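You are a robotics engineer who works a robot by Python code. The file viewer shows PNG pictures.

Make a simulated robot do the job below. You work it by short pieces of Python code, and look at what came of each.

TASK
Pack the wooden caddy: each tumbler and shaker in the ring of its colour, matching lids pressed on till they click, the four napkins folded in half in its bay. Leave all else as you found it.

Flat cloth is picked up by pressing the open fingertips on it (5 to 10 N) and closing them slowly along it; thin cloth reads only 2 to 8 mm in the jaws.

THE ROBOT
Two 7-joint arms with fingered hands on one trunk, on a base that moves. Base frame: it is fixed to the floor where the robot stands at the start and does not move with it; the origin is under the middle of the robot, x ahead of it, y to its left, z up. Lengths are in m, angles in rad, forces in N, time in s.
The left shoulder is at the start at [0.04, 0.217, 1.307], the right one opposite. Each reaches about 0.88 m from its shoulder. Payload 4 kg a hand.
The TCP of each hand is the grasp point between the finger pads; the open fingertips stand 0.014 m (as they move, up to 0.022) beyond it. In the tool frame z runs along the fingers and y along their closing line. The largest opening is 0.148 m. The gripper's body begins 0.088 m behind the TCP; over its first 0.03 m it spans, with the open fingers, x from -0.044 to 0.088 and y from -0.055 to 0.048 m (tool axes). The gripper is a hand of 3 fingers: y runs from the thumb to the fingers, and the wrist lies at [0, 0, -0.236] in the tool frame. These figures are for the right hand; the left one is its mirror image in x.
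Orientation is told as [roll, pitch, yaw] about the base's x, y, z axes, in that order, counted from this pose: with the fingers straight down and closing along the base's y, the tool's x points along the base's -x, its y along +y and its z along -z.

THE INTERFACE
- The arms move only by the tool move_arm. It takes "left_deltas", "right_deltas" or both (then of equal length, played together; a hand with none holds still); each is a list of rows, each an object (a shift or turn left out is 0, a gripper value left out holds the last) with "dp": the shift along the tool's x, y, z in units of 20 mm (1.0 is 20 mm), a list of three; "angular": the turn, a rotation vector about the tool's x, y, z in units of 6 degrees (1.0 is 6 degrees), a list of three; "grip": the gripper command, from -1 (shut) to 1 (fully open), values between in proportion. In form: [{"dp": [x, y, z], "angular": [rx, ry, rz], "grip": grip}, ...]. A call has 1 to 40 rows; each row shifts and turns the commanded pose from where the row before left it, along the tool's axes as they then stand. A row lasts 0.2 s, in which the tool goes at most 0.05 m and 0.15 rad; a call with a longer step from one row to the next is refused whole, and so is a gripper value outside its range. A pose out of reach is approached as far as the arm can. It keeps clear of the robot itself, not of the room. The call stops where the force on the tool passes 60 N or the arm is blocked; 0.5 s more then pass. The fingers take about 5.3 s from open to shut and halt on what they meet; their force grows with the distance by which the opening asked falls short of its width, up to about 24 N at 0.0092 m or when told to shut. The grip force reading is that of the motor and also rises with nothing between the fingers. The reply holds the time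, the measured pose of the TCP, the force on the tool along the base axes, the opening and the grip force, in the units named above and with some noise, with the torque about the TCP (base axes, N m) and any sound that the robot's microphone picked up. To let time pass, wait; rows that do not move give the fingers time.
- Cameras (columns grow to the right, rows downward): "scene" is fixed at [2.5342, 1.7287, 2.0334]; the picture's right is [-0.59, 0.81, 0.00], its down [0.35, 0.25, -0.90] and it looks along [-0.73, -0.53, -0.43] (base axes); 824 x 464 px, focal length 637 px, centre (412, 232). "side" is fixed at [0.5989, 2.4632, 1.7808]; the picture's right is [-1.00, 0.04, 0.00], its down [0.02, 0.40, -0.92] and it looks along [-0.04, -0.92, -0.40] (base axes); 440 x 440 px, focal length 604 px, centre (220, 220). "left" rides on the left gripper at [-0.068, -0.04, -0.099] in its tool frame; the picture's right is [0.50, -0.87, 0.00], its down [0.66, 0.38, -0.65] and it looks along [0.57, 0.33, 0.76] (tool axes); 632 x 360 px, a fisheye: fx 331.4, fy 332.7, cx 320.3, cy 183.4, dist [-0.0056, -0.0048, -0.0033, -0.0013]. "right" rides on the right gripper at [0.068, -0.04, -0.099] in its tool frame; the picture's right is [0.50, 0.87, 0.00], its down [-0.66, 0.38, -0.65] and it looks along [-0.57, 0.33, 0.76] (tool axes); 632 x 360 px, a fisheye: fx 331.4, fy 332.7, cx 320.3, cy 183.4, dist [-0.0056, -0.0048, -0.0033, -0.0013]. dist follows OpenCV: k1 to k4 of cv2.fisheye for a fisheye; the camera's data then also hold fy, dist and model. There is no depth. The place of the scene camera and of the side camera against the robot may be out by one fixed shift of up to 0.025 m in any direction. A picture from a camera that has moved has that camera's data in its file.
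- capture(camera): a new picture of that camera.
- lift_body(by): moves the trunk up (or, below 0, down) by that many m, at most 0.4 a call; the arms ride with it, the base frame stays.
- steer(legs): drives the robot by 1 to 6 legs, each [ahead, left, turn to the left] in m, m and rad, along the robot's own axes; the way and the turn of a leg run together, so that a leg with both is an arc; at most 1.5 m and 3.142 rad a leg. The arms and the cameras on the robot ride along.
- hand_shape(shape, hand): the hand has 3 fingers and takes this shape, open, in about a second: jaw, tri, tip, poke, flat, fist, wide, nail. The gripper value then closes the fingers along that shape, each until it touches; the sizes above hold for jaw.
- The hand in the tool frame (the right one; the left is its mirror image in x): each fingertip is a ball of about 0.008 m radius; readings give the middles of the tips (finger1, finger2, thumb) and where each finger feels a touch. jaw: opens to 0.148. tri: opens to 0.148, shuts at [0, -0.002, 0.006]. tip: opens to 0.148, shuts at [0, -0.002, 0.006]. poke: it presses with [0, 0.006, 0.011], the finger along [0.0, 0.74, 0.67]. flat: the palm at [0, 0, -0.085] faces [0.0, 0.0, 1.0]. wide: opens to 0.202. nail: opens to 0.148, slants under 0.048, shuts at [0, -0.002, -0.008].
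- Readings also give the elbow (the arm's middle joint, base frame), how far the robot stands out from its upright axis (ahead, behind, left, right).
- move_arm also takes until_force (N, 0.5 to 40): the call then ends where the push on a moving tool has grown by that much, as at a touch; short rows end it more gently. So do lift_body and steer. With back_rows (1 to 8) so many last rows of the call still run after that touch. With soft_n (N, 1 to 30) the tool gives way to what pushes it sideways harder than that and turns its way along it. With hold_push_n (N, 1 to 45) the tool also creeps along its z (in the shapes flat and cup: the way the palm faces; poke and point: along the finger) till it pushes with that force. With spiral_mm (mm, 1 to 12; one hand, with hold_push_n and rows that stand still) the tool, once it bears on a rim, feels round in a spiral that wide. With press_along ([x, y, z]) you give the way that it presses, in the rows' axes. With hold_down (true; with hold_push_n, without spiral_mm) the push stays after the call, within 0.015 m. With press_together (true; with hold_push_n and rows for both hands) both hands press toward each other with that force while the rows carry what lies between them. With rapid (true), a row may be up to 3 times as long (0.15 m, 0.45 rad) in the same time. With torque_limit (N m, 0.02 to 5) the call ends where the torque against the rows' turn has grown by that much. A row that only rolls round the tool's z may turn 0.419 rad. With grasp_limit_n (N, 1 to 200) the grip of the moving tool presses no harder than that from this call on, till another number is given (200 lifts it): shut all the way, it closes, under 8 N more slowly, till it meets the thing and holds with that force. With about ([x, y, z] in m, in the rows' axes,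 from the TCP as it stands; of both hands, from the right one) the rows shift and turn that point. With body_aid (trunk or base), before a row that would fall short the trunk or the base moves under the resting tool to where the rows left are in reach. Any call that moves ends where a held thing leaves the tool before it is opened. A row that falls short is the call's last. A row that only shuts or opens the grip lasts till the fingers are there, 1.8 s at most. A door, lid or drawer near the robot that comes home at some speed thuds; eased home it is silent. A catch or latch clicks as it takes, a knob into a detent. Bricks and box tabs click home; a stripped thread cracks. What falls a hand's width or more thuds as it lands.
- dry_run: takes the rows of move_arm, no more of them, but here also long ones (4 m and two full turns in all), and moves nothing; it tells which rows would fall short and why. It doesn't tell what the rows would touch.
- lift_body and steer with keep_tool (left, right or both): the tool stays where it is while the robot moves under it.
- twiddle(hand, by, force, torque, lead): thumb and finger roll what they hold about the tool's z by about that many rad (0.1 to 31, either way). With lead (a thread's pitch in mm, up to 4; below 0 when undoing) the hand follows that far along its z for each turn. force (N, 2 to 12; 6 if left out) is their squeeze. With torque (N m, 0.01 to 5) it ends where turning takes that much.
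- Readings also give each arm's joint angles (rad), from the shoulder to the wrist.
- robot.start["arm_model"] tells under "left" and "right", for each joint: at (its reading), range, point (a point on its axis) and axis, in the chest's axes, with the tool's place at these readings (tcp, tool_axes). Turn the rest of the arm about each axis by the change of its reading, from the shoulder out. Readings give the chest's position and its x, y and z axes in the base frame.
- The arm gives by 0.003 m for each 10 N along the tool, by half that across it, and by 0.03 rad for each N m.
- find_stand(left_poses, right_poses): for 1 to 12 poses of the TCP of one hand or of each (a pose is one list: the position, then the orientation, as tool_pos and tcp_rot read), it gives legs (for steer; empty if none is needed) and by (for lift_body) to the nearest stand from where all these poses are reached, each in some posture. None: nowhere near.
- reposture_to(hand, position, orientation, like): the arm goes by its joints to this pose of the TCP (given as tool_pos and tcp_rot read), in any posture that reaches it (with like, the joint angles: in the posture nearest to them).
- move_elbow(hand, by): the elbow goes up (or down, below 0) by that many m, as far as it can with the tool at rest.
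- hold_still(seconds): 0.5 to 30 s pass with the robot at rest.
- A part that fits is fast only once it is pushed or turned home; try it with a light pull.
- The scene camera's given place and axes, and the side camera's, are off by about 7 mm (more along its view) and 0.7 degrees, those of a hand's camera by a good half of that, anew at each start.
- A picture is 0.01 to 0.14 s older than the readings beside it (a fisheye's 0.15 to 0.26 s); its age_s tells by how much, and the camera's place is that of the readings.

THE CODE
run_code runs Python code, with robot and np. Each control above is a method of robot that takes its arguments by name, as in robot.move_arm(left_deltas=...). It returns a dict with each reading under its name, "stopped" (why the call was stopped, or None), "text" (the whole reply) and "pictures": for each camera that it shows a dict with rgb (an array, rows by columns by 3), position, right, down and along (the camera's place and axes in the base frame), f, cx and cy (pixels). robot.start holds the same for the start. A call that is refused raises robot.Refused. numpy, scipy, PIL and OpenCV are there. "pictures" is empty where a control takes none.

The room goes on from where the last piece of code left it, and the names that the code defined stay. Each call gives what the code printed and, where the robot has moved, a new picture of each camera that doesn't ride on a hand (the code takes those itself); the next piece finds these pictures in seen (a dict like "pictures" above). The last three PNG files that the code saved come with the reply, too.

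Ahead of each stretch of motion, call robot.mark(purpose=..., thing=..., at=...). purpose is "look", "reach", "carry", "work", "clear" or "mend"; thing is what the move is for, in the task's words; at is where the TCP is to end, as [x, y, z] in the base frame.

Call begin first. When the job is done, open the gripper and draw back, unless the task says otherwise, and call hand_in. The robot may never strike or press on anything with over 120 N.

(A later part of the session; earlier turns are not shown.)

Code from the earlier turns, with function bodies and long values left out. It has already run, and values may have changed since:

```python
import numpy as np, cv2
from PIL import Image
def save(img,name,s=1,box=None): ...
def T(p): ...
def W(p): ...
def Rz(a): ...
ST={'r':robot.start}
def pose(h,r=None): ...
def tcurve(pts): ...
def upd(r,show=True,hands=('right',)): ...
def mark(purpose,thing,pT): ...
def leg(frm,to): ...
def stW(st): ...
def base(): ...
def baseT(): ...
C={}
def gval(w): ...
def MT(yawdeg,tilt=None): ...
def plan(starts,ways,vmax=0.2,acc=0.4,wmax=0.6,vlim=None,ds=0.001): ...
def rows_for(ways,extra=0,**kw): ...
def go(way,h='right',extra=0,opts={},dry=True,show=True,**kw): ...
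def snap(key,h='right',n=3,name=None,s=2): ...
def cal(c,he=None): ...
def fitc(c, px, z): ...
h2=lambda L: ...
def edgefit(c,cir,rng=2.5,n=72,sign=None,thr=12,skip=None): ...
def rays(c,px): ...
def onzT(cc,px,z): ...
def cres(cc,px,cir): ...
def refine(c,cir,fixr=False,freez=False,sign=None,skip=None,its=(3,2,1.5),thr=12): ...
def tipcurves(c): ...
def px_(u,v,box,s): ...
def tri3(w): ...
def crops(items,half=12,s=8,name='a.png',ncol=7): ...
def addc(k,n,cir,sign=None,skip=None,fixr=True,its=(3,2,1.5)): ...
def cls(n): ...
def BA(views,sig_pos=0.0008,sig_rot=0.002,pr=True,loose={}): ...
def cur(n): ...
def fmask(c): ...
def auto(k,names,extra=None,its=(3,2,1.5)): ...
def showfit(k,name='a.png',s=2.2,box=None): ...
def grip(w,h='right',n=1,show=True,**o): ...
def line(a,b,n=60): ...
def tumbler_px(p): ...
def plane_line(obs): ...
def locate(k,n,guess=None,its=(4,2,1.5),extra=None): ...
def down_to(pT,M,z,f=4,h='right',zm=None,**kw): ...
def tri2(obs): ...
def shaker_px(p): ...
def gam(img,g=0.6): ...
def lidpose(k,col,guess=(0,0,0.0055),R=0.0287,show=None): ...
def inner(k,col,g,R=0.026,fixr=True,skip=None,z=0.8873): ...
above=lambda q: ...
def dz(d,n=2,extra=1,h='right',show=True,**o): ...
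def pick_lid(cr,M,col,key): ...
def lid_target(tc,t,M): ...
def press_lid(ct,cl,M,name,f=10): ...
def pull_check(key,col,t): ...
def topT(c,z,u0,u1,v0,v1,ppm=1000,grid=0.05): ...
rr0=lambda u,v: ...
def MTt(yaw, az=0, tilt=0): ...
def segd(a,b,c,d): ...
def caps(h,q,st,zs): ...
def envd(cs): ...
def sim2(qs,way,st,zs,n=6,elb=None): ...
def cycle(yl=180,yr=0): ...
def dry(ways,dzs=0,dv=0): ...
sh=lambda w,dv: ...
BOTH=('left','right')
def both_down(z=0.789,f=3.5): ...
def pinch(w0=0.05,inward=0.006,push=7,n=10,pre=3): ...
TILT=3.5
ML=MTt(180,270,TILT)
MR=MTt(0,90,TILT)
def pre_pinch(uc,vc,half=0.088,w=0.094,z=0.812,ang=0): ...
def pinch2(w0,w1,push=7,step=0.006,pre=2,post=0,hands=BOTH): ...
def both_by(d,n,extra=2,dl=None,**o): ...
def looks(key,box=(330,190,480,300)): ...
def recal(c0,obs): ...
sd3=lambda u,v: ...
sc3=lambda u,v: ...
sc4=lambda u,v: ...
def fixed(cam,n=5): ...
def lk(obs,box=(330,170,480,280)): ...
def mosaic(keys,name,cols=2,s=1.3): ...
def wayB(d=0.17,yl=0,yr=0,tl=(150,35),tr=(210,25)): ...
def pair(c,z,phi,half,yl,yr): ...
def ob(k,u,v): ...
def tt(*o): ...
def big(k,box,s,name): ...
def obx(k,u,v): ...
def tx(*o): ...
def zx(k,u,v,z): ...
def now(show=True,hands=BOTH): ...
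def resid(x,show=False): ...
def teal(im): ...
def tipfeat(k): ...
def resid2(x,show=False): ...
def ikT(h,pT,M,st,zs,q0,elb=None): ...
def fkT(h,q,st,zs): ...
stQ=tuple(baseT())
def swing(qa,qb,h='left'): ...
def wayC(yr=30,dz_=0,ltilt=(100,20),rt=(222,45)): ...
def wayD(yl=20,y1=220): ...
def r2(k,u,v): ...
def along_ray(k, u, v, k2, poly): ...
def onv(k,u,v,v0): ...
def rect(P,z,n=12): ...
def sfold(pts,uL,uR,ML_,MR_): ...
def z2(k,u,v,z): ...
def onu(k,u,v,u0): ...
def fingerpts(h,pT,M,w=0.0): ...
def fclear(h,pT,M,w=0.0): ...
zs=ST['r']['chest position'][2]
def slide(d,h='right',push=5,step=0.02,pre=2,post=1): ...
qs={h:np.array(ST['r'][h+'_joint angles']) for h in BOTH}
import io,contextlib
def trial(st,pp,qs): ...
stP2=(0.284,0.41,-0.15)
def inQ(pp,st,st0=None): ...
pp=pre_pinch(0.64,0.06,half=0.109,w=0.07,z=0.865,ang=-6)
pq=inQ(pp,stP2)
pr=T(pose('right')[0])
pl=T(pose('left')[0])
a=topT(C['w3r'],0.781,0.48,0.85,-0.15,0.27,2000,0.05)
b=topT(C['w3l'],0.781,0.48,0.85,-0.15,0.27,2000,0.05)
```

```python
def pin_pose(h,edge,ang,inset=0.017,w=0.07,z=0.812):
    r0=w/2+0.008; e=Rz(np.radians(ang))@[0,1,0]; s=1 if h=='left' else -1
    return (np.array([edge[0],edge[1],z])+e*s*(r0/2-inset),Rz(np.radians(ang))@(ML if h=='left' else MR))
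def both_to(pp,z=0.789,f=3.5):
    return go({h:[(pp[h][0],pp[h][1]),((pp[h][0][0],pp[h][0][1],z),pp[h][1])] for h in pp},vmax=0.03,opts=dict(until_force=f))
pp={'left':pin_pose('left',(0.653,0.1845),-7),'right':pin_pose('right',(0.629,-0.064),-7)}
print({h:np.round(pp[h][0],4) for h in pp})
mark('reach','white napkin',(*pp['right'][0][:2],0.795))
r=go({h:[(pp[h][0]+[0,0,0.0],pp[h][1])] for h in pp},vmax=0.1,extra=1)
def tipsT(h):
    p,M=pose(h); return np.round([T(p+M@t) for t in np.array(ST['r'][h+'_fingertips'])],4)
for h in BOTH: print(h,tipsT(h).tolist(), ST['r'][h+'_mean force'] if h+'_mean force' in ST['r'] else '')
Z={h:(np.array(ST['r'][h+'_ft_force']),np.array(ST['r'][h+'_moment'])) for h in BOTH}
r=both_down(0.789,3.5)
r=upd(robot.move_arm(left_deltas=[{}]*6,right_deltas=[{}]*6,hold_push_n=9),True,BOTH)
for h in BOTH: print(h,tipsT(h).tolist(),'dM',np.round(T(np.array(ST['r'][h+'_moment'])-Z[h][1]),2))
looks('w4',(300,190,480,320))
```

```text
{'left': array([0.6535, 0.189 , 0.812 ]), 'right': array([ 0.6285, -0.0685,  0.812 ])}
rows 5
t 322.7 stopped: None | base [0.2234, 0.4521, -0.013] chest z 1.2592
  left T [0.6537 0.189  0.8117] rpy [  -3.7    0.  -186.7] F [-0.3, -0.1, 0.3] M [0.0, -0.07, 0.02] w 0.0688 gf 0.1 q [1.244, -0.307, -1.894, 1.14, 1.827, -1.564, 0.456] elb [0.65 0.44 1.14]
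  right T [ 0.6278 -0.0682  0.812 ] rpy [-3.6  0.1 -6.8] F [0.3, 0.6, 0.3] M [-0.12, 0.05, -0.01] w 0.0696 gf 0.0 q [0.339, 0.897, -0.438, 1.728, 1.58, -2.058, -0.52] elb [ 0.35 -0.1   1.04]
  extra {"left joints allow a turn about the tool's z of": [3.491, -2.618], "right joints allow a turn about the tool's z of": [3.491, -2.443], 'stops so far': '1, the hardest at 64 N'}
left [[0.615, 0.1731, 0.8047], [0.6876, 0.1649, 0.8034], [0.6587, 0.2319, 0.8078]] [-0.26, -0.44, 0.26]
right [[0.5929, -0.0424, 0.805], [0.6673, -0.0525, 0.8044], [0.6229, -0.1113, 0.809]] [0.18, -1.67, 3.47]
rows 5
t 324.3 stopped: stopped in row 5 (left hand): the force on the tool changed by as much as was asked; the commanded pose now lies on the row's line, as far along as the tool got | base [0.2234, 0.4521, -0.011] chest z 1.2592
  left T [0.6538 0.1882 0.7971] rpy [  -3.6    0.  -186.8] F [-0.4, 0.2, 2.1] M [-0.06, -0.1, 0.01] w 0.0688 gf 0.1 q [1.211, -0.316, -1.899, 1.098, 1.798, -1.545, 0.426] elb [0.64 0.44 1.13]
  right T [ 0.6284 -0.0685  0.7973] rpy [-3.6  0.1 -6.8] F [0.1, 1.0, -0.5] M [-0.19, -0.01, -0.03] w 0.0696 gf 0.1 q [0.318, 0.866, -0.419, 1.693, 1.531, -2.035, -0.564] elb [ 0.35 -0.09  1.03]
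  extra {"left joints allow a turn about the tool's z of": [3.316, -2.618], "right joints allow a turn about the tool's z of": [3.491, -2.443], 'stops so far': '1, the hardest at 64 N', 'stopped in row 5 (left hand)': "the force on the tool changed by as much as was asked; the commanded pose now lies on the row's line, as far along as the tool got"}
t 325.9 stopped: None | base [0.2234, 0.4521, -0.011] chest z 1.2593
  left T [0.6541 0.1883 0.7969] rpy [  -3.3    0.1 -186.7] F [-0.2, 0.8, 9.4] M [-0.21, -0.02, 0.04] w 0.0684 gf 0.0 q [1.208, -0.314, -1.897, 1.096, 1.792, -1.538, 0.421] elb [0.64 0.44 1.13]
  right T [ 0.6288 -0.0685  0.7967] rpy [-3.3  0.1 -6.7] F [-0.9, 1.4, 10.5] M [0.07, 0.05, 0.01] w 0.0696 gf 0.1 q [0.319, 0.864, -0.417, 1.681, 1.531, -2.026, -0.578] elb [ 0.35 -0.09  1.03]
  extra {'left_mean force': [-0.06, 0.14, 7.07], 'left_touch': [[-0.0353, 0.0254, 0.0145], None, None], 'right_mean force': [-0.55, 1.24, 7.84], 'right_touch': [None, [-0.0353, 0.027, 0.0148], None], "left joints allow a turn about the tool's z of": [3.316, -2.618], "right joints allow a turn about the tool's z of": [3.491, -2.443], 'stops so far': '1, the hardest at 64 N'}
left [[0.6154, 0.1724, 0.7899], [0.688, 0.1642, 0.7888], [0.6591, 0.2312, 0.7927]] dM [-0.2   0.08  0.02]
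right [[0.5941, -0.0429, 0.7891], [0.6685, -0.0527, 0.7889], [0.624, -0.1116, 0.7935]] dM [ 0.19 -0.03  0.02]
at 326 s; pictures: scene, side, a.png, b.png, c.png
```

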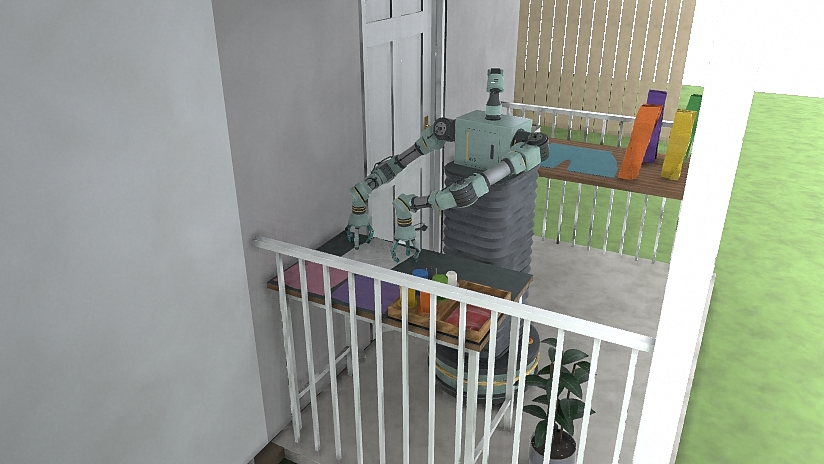

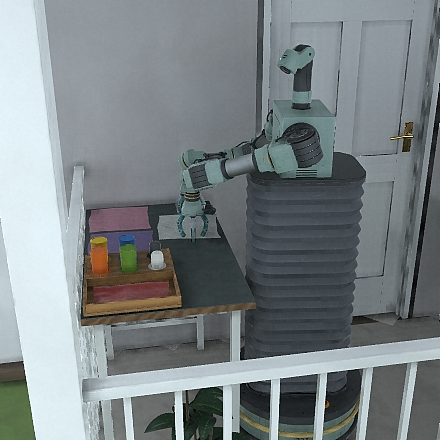

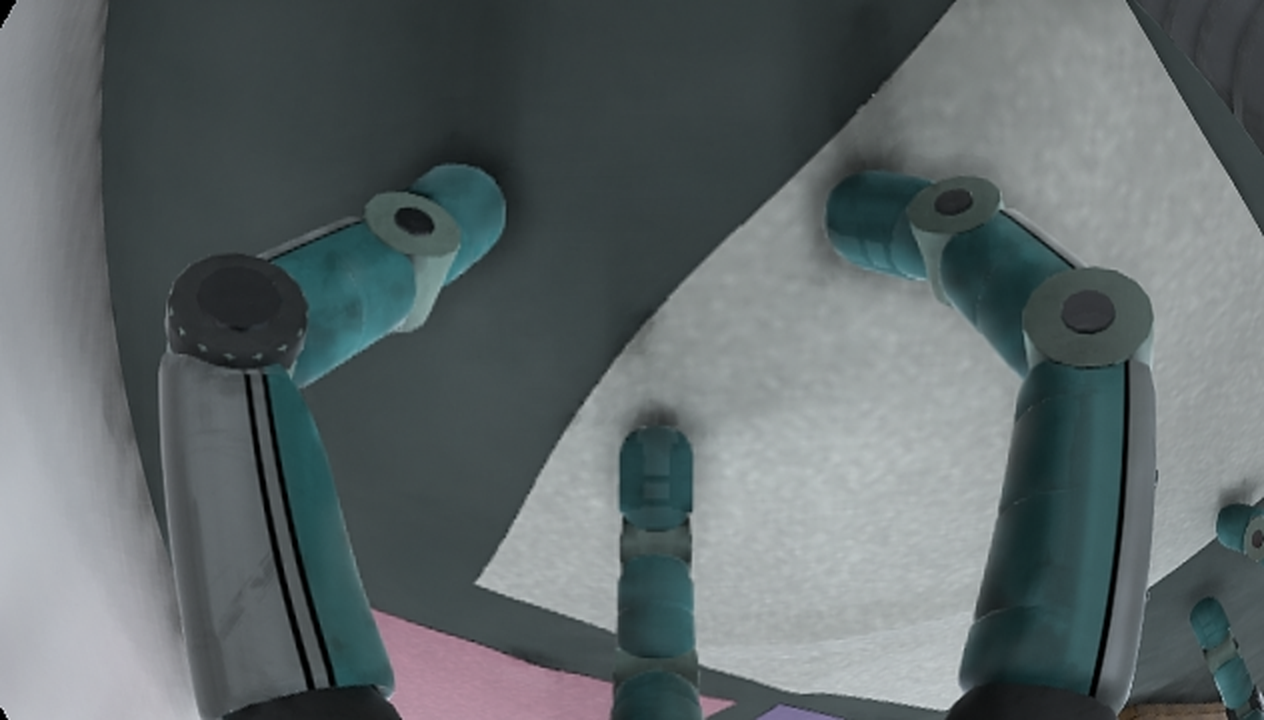

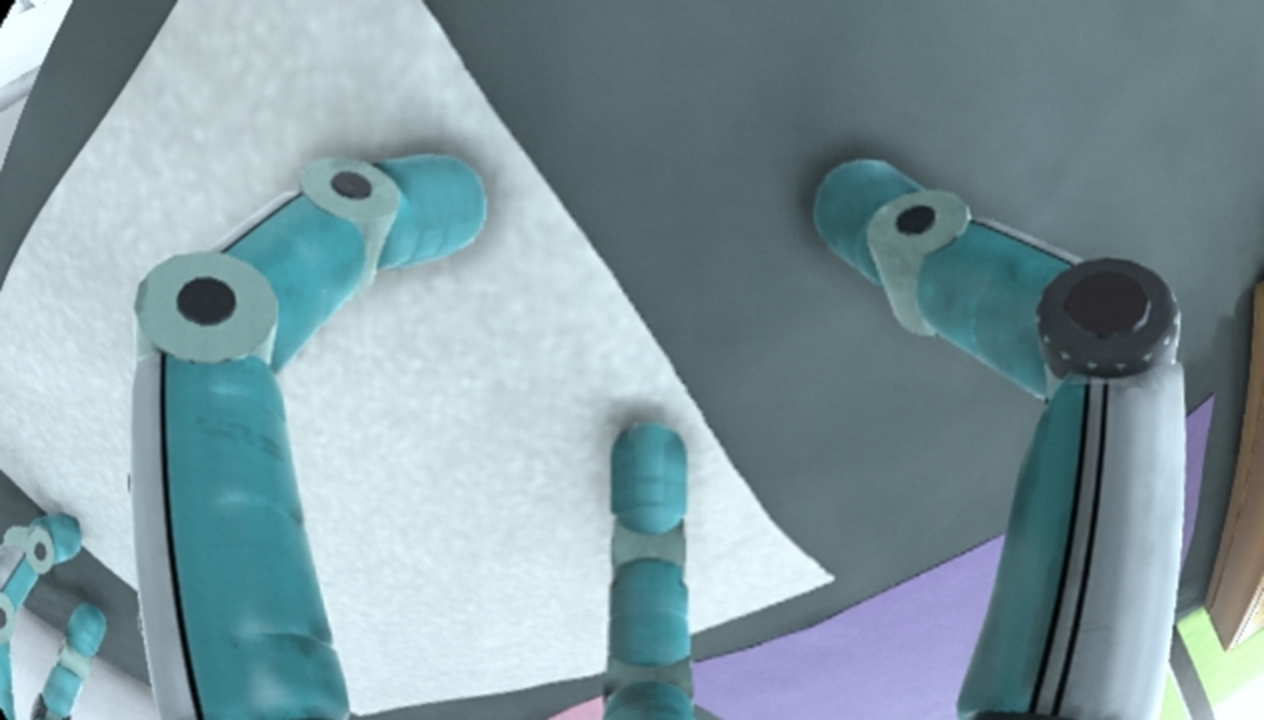

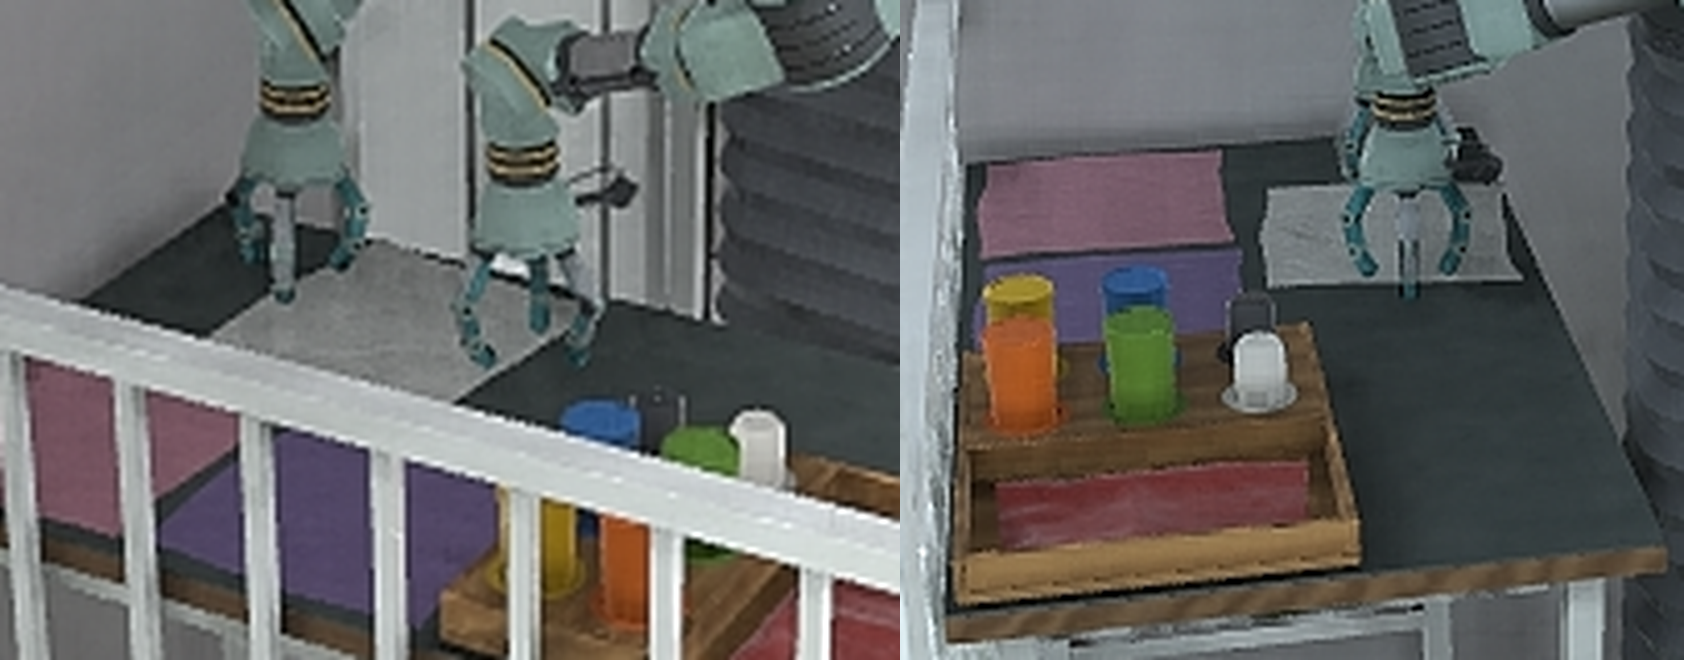

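```python
def pinch2(w0,w1,push=9,step=0.005,pre=0,post=2,hands=BOTH,lim=10):
    n=max(int(round((w0-w1)/step)),1); a={}
    for h in hands:
        M=pose(h)[1]; e=M[:,1]*[1,1,0]; e/=np.linalg.norm(e)
        dr=(w0-w1)/2/n
        d=M.T@(e*dr/2+np.array([0,0,-dr/2*np.sin(np.radians(TILT))]))/0.02
        a[h+'_deltas']=[{}]*pre+[{'dp':[float(x) for x in d],'grip':gval(w0+(w1-w0)*(i+1)/n)} for i in range(n)]+[{}]*post
    return upd(robot.move_arm(**a,hold_push_n=push,grasp_limit_n=lim),True,hands)
mark('work','white napkin',(0.631,-0.05,0.796))
r=pinch2(0.07,0.048,push=9,step=0.0044)
for h in BOTH: print(h,tipsT(h).tolist())
looks('w5',(330,210,450,298))
```

```text
t 327.9 stopped: None | base [0.2233, 0.4521, -0.013] chest z 1.2593
  left T [0.654  0.1848 0.7954] rpy [  -3.6    0.3 -186.8] F [0.4, 4.9, 11.2] M [-0.06, -0.08, 0.01] w 0.0472 gf 0.1 q [1.201, -0.332, -1.897, 1.065, 1.792, -1.543, 0.408] elb [0.64 0.43 1.13]
  right T [ 0.6292 -0.0647  0.7949] rpy [-3.7 -0.3 -6.8] F [-1.3, -0.5, 11.6] M [-0.13, -0.13, 0.0] w 0.0464 gf 0.1 q [0.316, 0.857, -0.424, 1.691, 1.513, -2.023, -0.567] elb [ 0.35 -0.09  1.03]
  extra {'left_mean force': [0.63, 3.09, 10.69], 'left_touch': [None, [0.0217, 0.0172, 0.0137], None], 'right_mean force': [0.16, 0.71, 8.21], 'right_touch': [None, [-0.0191, 0.0178, 0.0146], None], "left joints allow a turn about the tool's z of": [3.316, -2.618], "right joints allow a turn about the tool's z of": [3.491, -2.443], 'stops so far': '1, the hardest at 64 N'}
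left [[0.6282, 0.1744, 0.7903], [0.6767, 0.1688, 0.7899], [0.6583, 0.2174, 0.7916]]
right [[0.6072, -0.0481, 0.7903], [0.6532, -0.0536, 0.7888], [0.6253, -0.0962, 0.7911]]
at 328 s; pictures: scene, side, a.png, b.png, c.png
```

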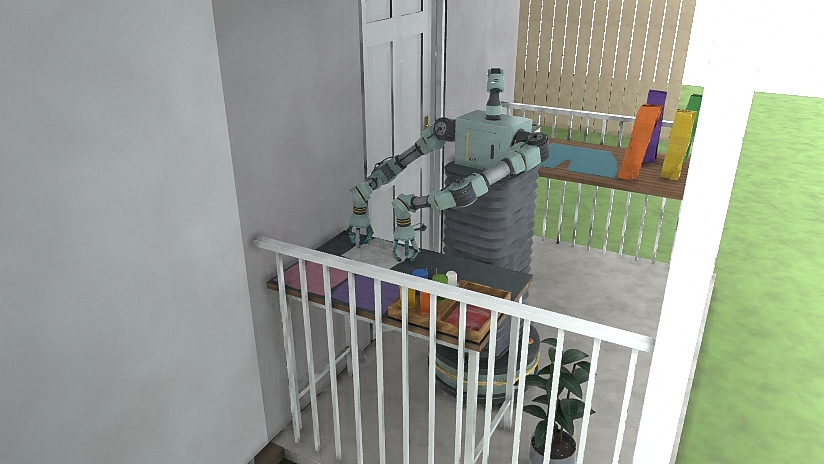

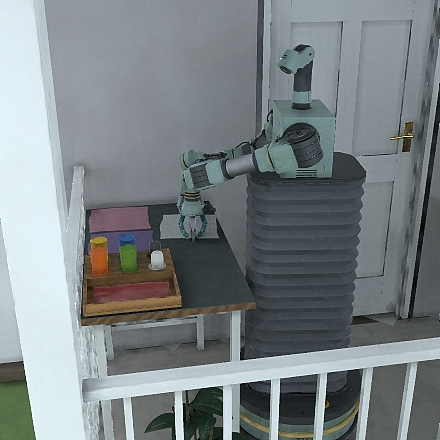

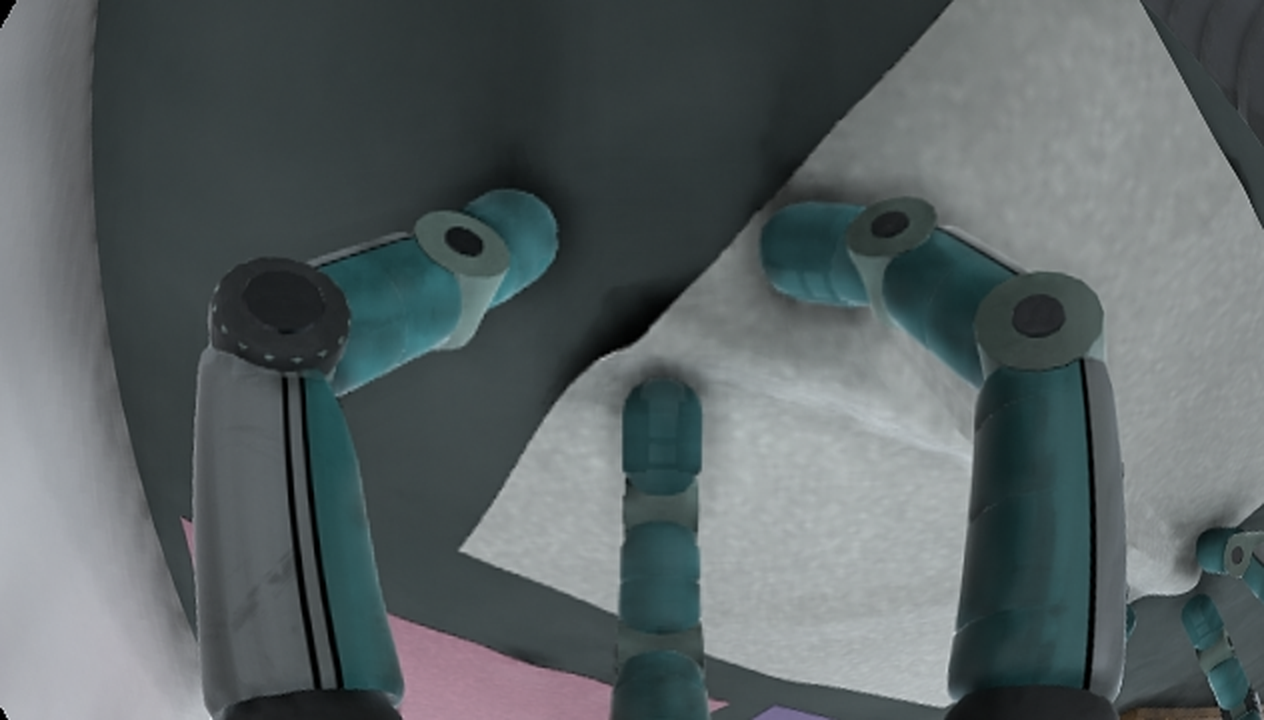

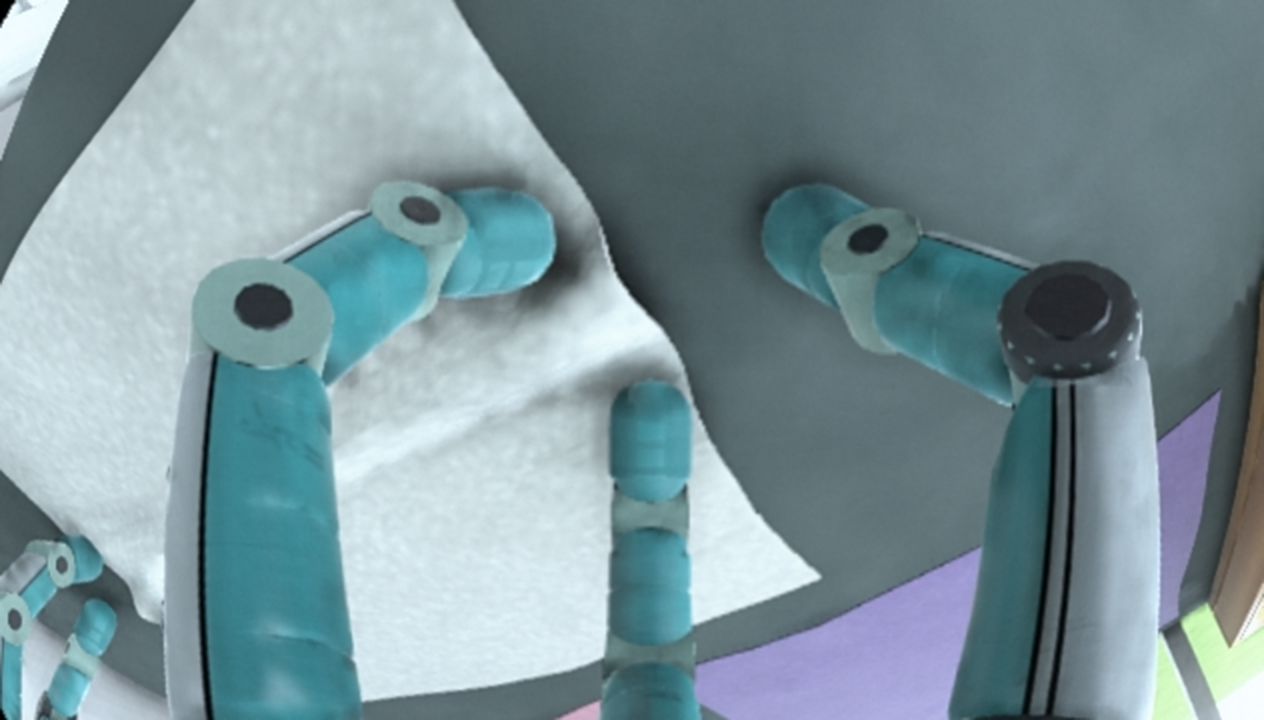

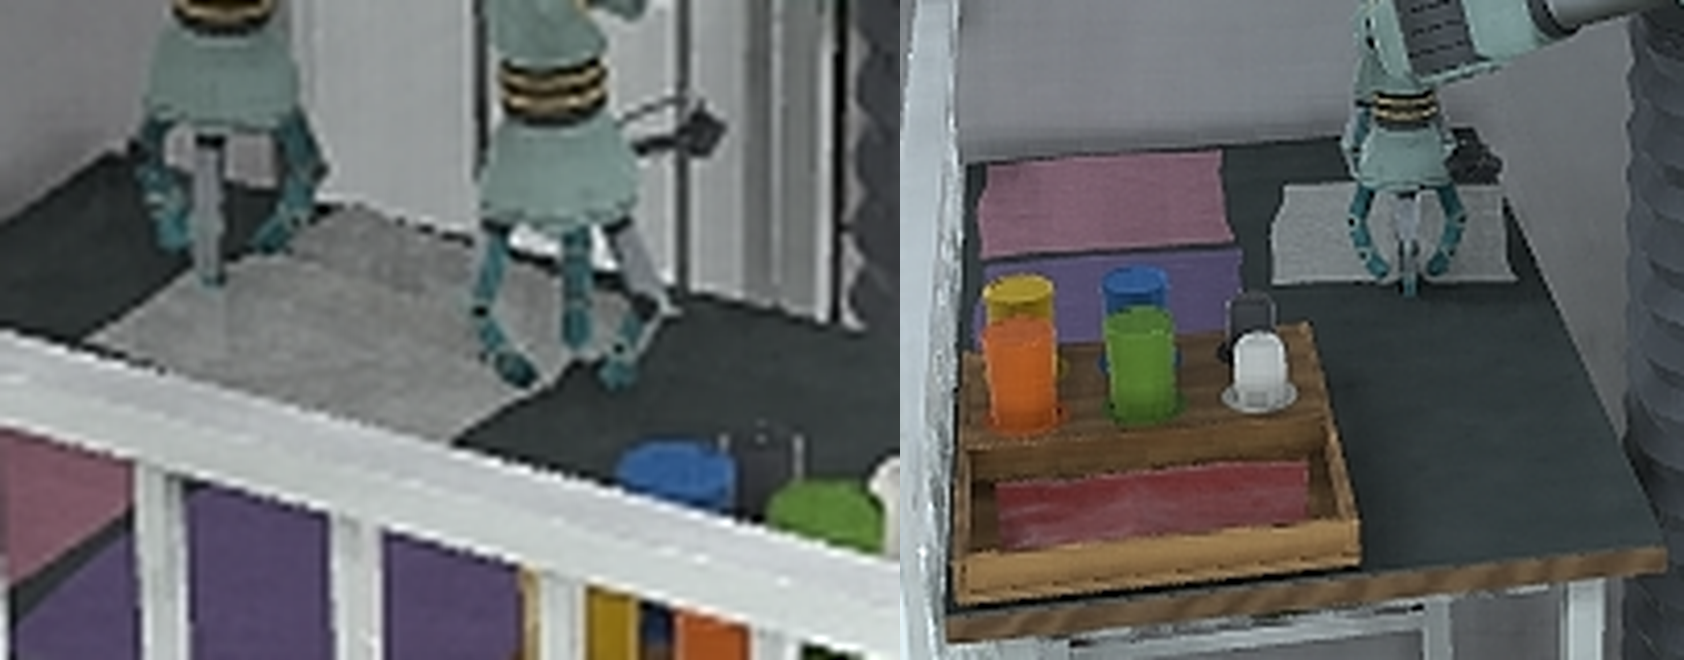

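```python
def pinch2(w0,w1,push=9,step=0.005,pre=0,post=2,hands=BOTH,lim=10,k=1.0):
    n=max(int(round((w0-w1)/step)),1); a={}
    for h in hands:
        M=pose(h)[1]; e=M[:,1]*[1,1,0]; e/=np.linalg.norm(e)
        dr=(w0-w1)/2/n
        d=M.T@(e*k*dr/2+np.array([0,0,-dr/2*np.sin(np.radians(TILT))]))/0.02
        a[h+'_deltas']=[{}]*pre+[{'dp':[float(x) for x in d],'grip':gval(w0+(w1-w0)*(i+1)/n)} for i in range(n)]+[{}]*post
    return upd(robot.move_arm(**a,hold_push_n=push,grasp_limit_n=lim),True,hands)
r=pinch2(0.048,0.026,push=7,step=0.0044,k=1.3)
for h in BOTH: print(h,tipsT(h).tolist())
looks('w6',(330,210,450,298))
```

```text
t 330.4 stopped: None | base [0.2234, 0.4521, -0.011] chest z 1.2593
  left T [0.652  0.1767 0.7937] rpy [  -3.6    0.1 -186.8] F [0.3, 1.5, 7.7] M [0.04, 0.03, 0.01] w 0.0248 gf 0.1 q [1.189, -0.358, -1.894, 1.021, 1.796, -1.546, 0.393] elb [0.63 0.42 1.13]
  right T [ 0.6297 -0.0571  0.7932] rpy [-3.8  0.  -6.8] F [-0.6, -0.9, 5.4] M [-0.15, -0.12, 0.0] w 0.0256 gf 0.0 q [0.319, 0.85, -0.44, 1.705, 1.513, -2.035, -0.538] elb [ 0.35 -0.08  1.03]
  extra {'left_mean force': [-0.23, 0.86, 4.2], 'right_mean force': [-0.7, -0.38, 3.79], "left joints allow a turn about the tool's z of": [3.316, -2.618], "right joints allow a turn about the tool's z of": [3.491, -2.443], 'stops so far': '1, the hardest at 64 N'}
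left [[0.6366, 0.1717, 0.7887], [0.6657, 0.1674, 0.7892], [0.6545, 0.1971, 0.7897]]
right [[0.6164, -0.0491, 0.79], [0.6438, -0.0526, 0.7896], [0.6273, -0.0762, 0.789]]
at 330 s; pictures: scene, side, a.png, b.png, c.png
```

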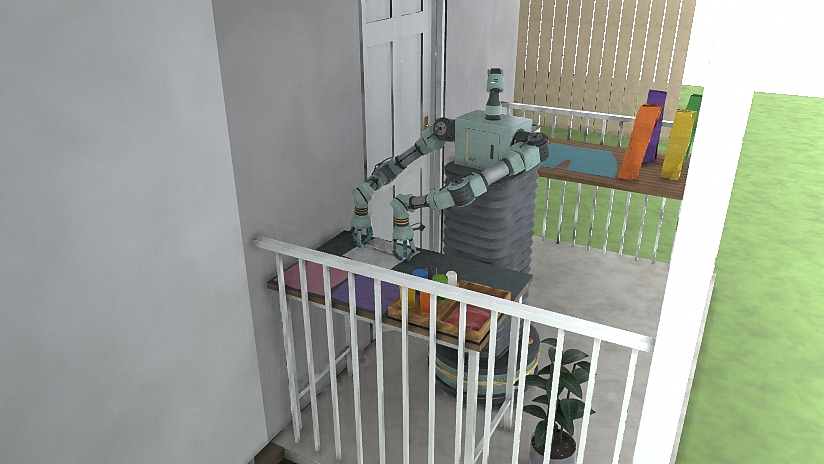

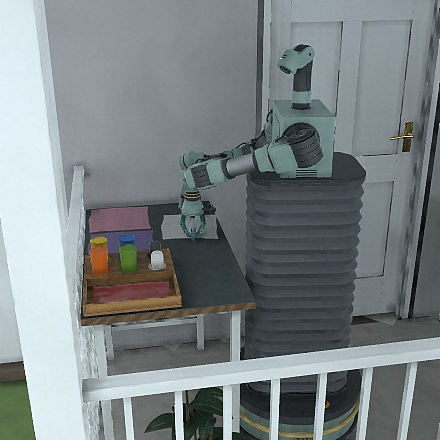

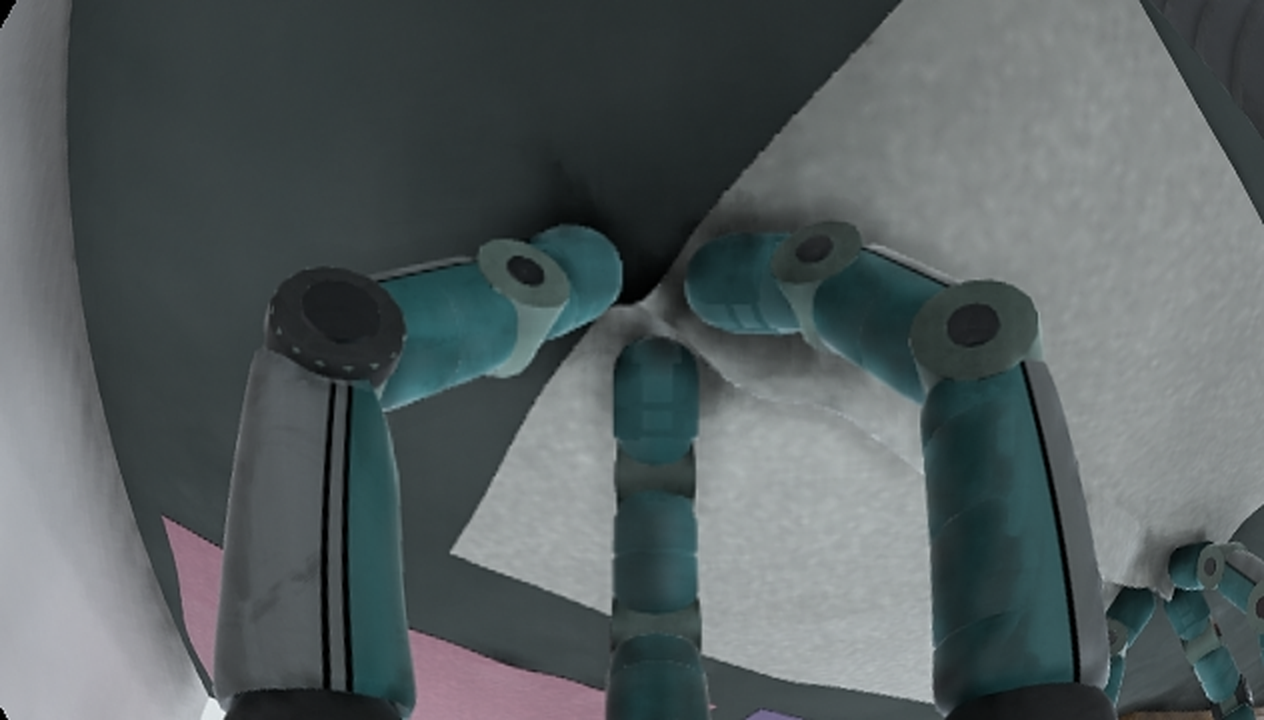

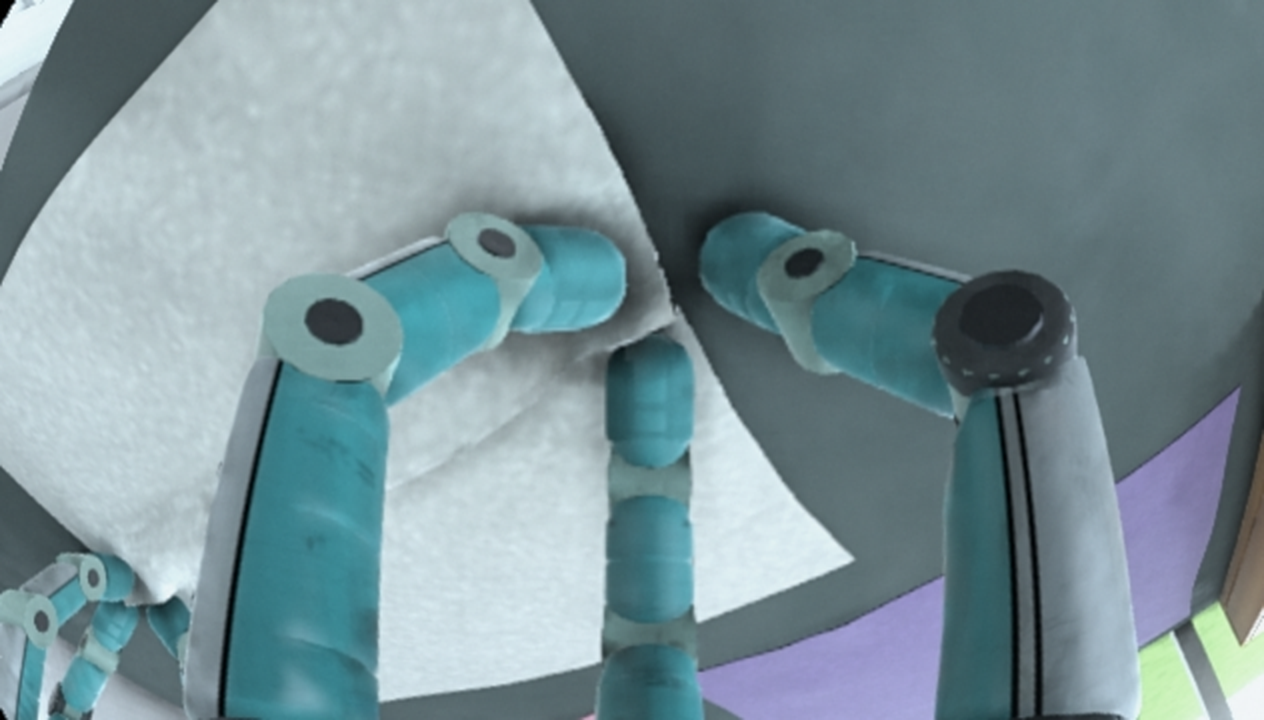

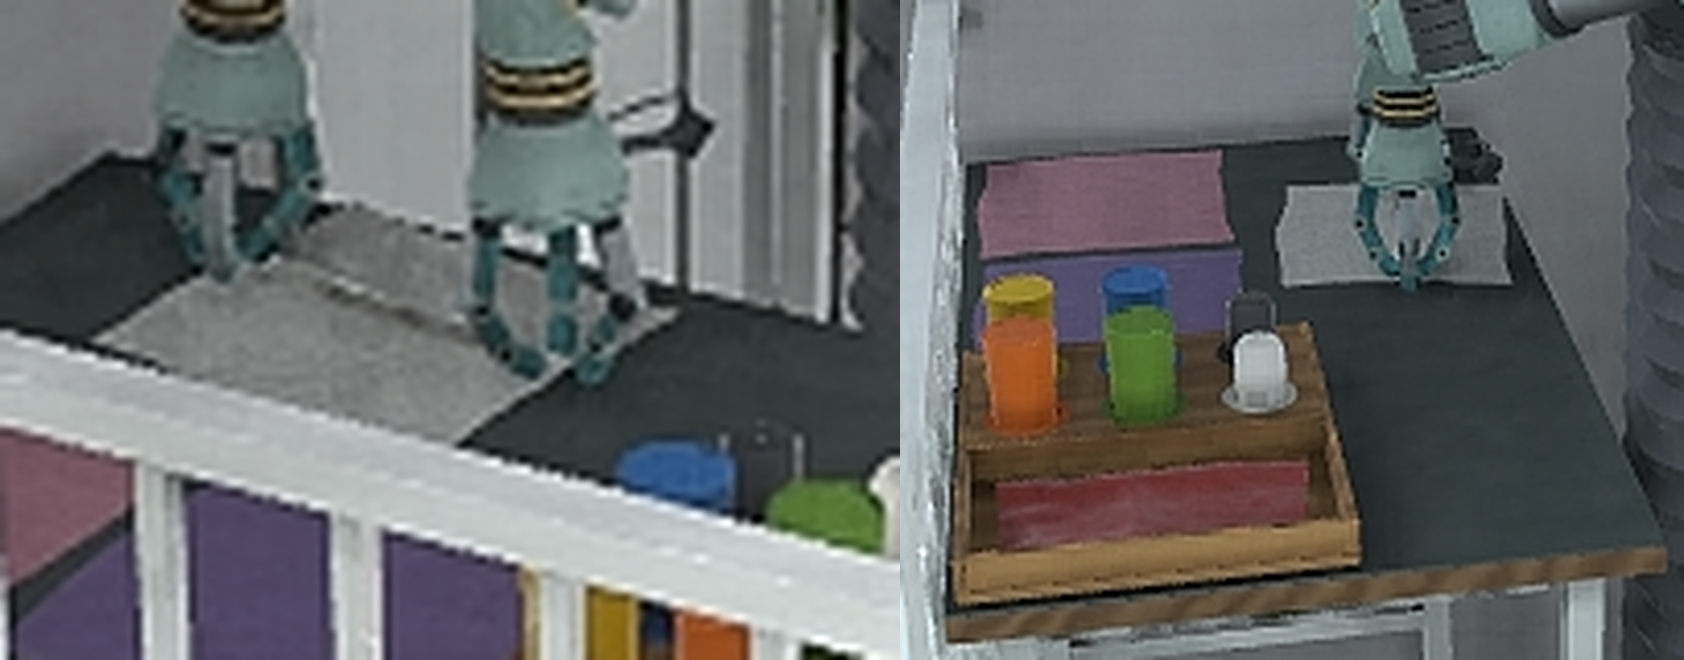

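```python
print('FR',z2('w4r',475,584,0.781),z2('w5r',459,550,0.781),z2('w6r',450,553,0.781))
print('FL',z2('w4l',833,578,0.781),z2('w5l',820,576,0.781),z2('w6l',853,560,0.781))
big('w6r',(260,100,420,230),6,'a.png'); big('w6l',(240,100,400,230),6,'b.png')
C['w6r_']=C['w6r'];C['w6l_']=C['w6l']
big('w6r_',(530,250,632,340),8,'t1.png'); big('w6l_',(10,250,112,340),8,'t2.png')
Image.fromarray(np.hstack([np.array(Image.open('t2.png')),np.array(Image.open('t1.png'))])).save('c.png')
```

```text
FR [0.765, -0.077, 0.781] [0.748, -0.083, 0.781] [0.747, -0.078, 0.781]
FL [0.79, 0.169, 0.781] [0.784, 0.163, 0.781] [0.778, 0.168, 0.781]
at 330 s; pictures: t1.png, t2.png, c.png
```

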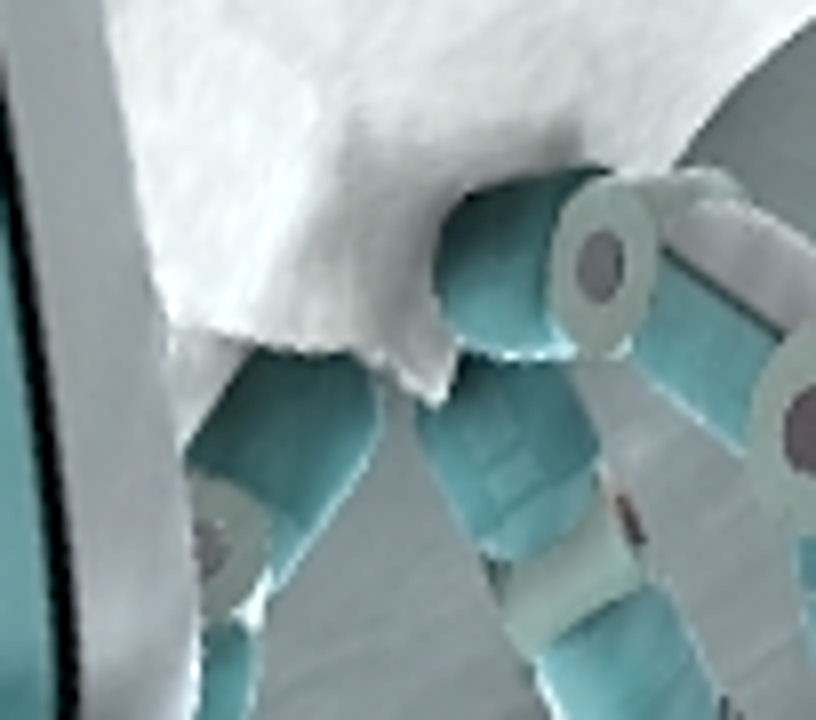

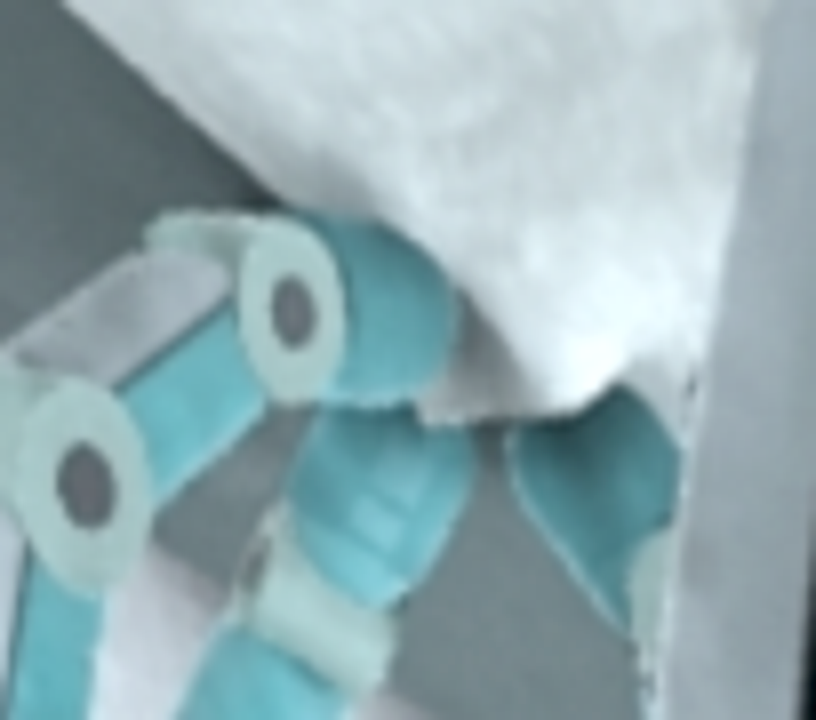

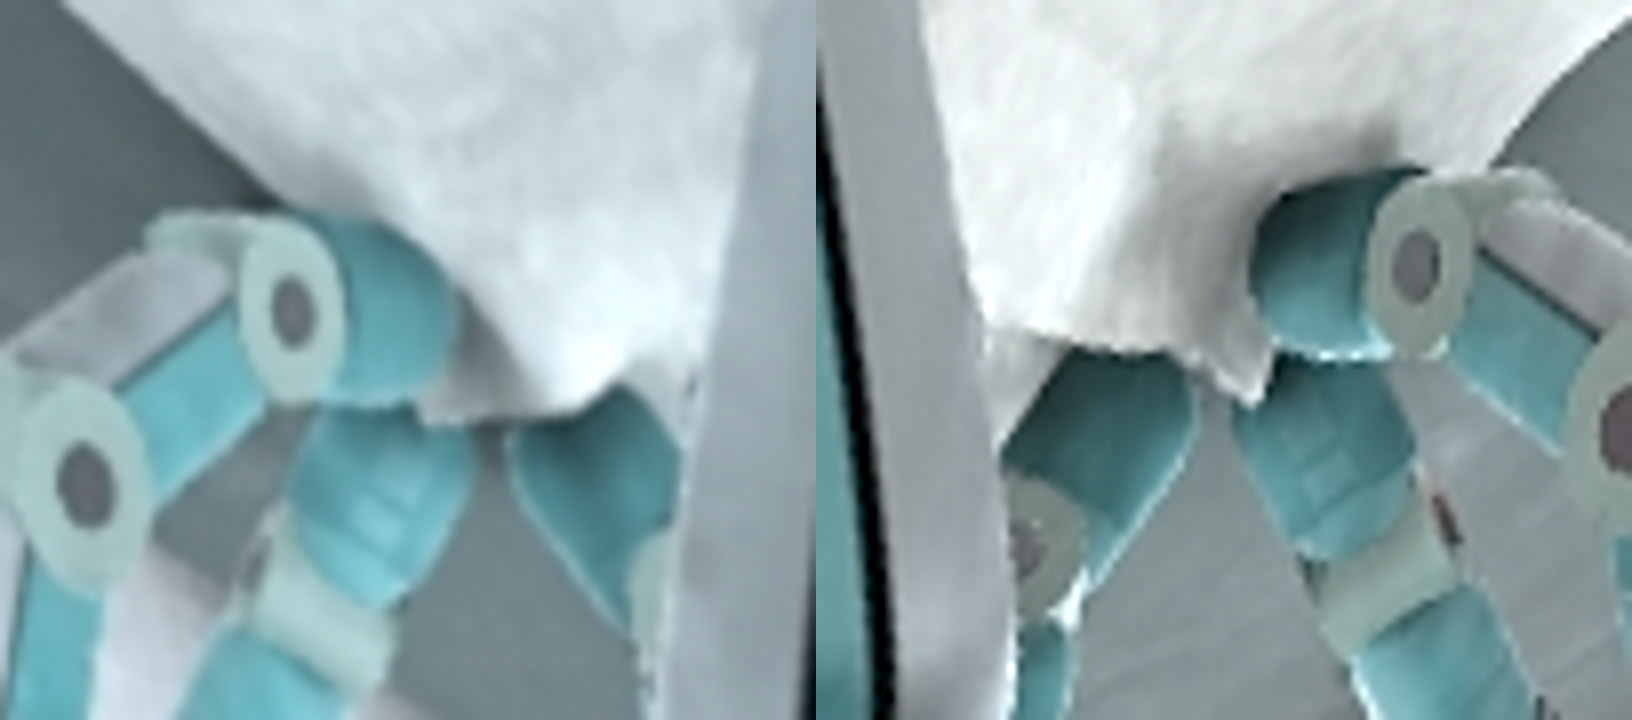

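```python
big('w6r',(260,100,420,230),6,'a.png'); big('w6l',(240,100,400,230),6,'b.png')
print('left apex',tx(('w6r_',440,402),('w6l',(675/2-240)*6,(306/2-100)*6)))
print('right apex',tx(('w6l_',420,422),('w6r',(643/2-260)*6,(303/2-100)*6)))
Image.fromarray(np.hstack([np.array(Image.open('b.png')),np.array(Image.open('a.png'))])).save('c.png')
a=topT(C['w6r'],0.781,0.48,0.85,-0.15,0.27,2000,0.05); b=topT(C['w6l'],0.781,0.48,0.85,-0.15,0.27,2000,0.05)
Image.fromarray(np.hstack([b,a])).save('t1.png')
```

```text
left apex ([0.655, 0.182, 0.791], 0.9)
right apex ([0.626, -0.063, 0.794], 0.8)
at 330 s; pictures: b.png, c.png, t1.png
```

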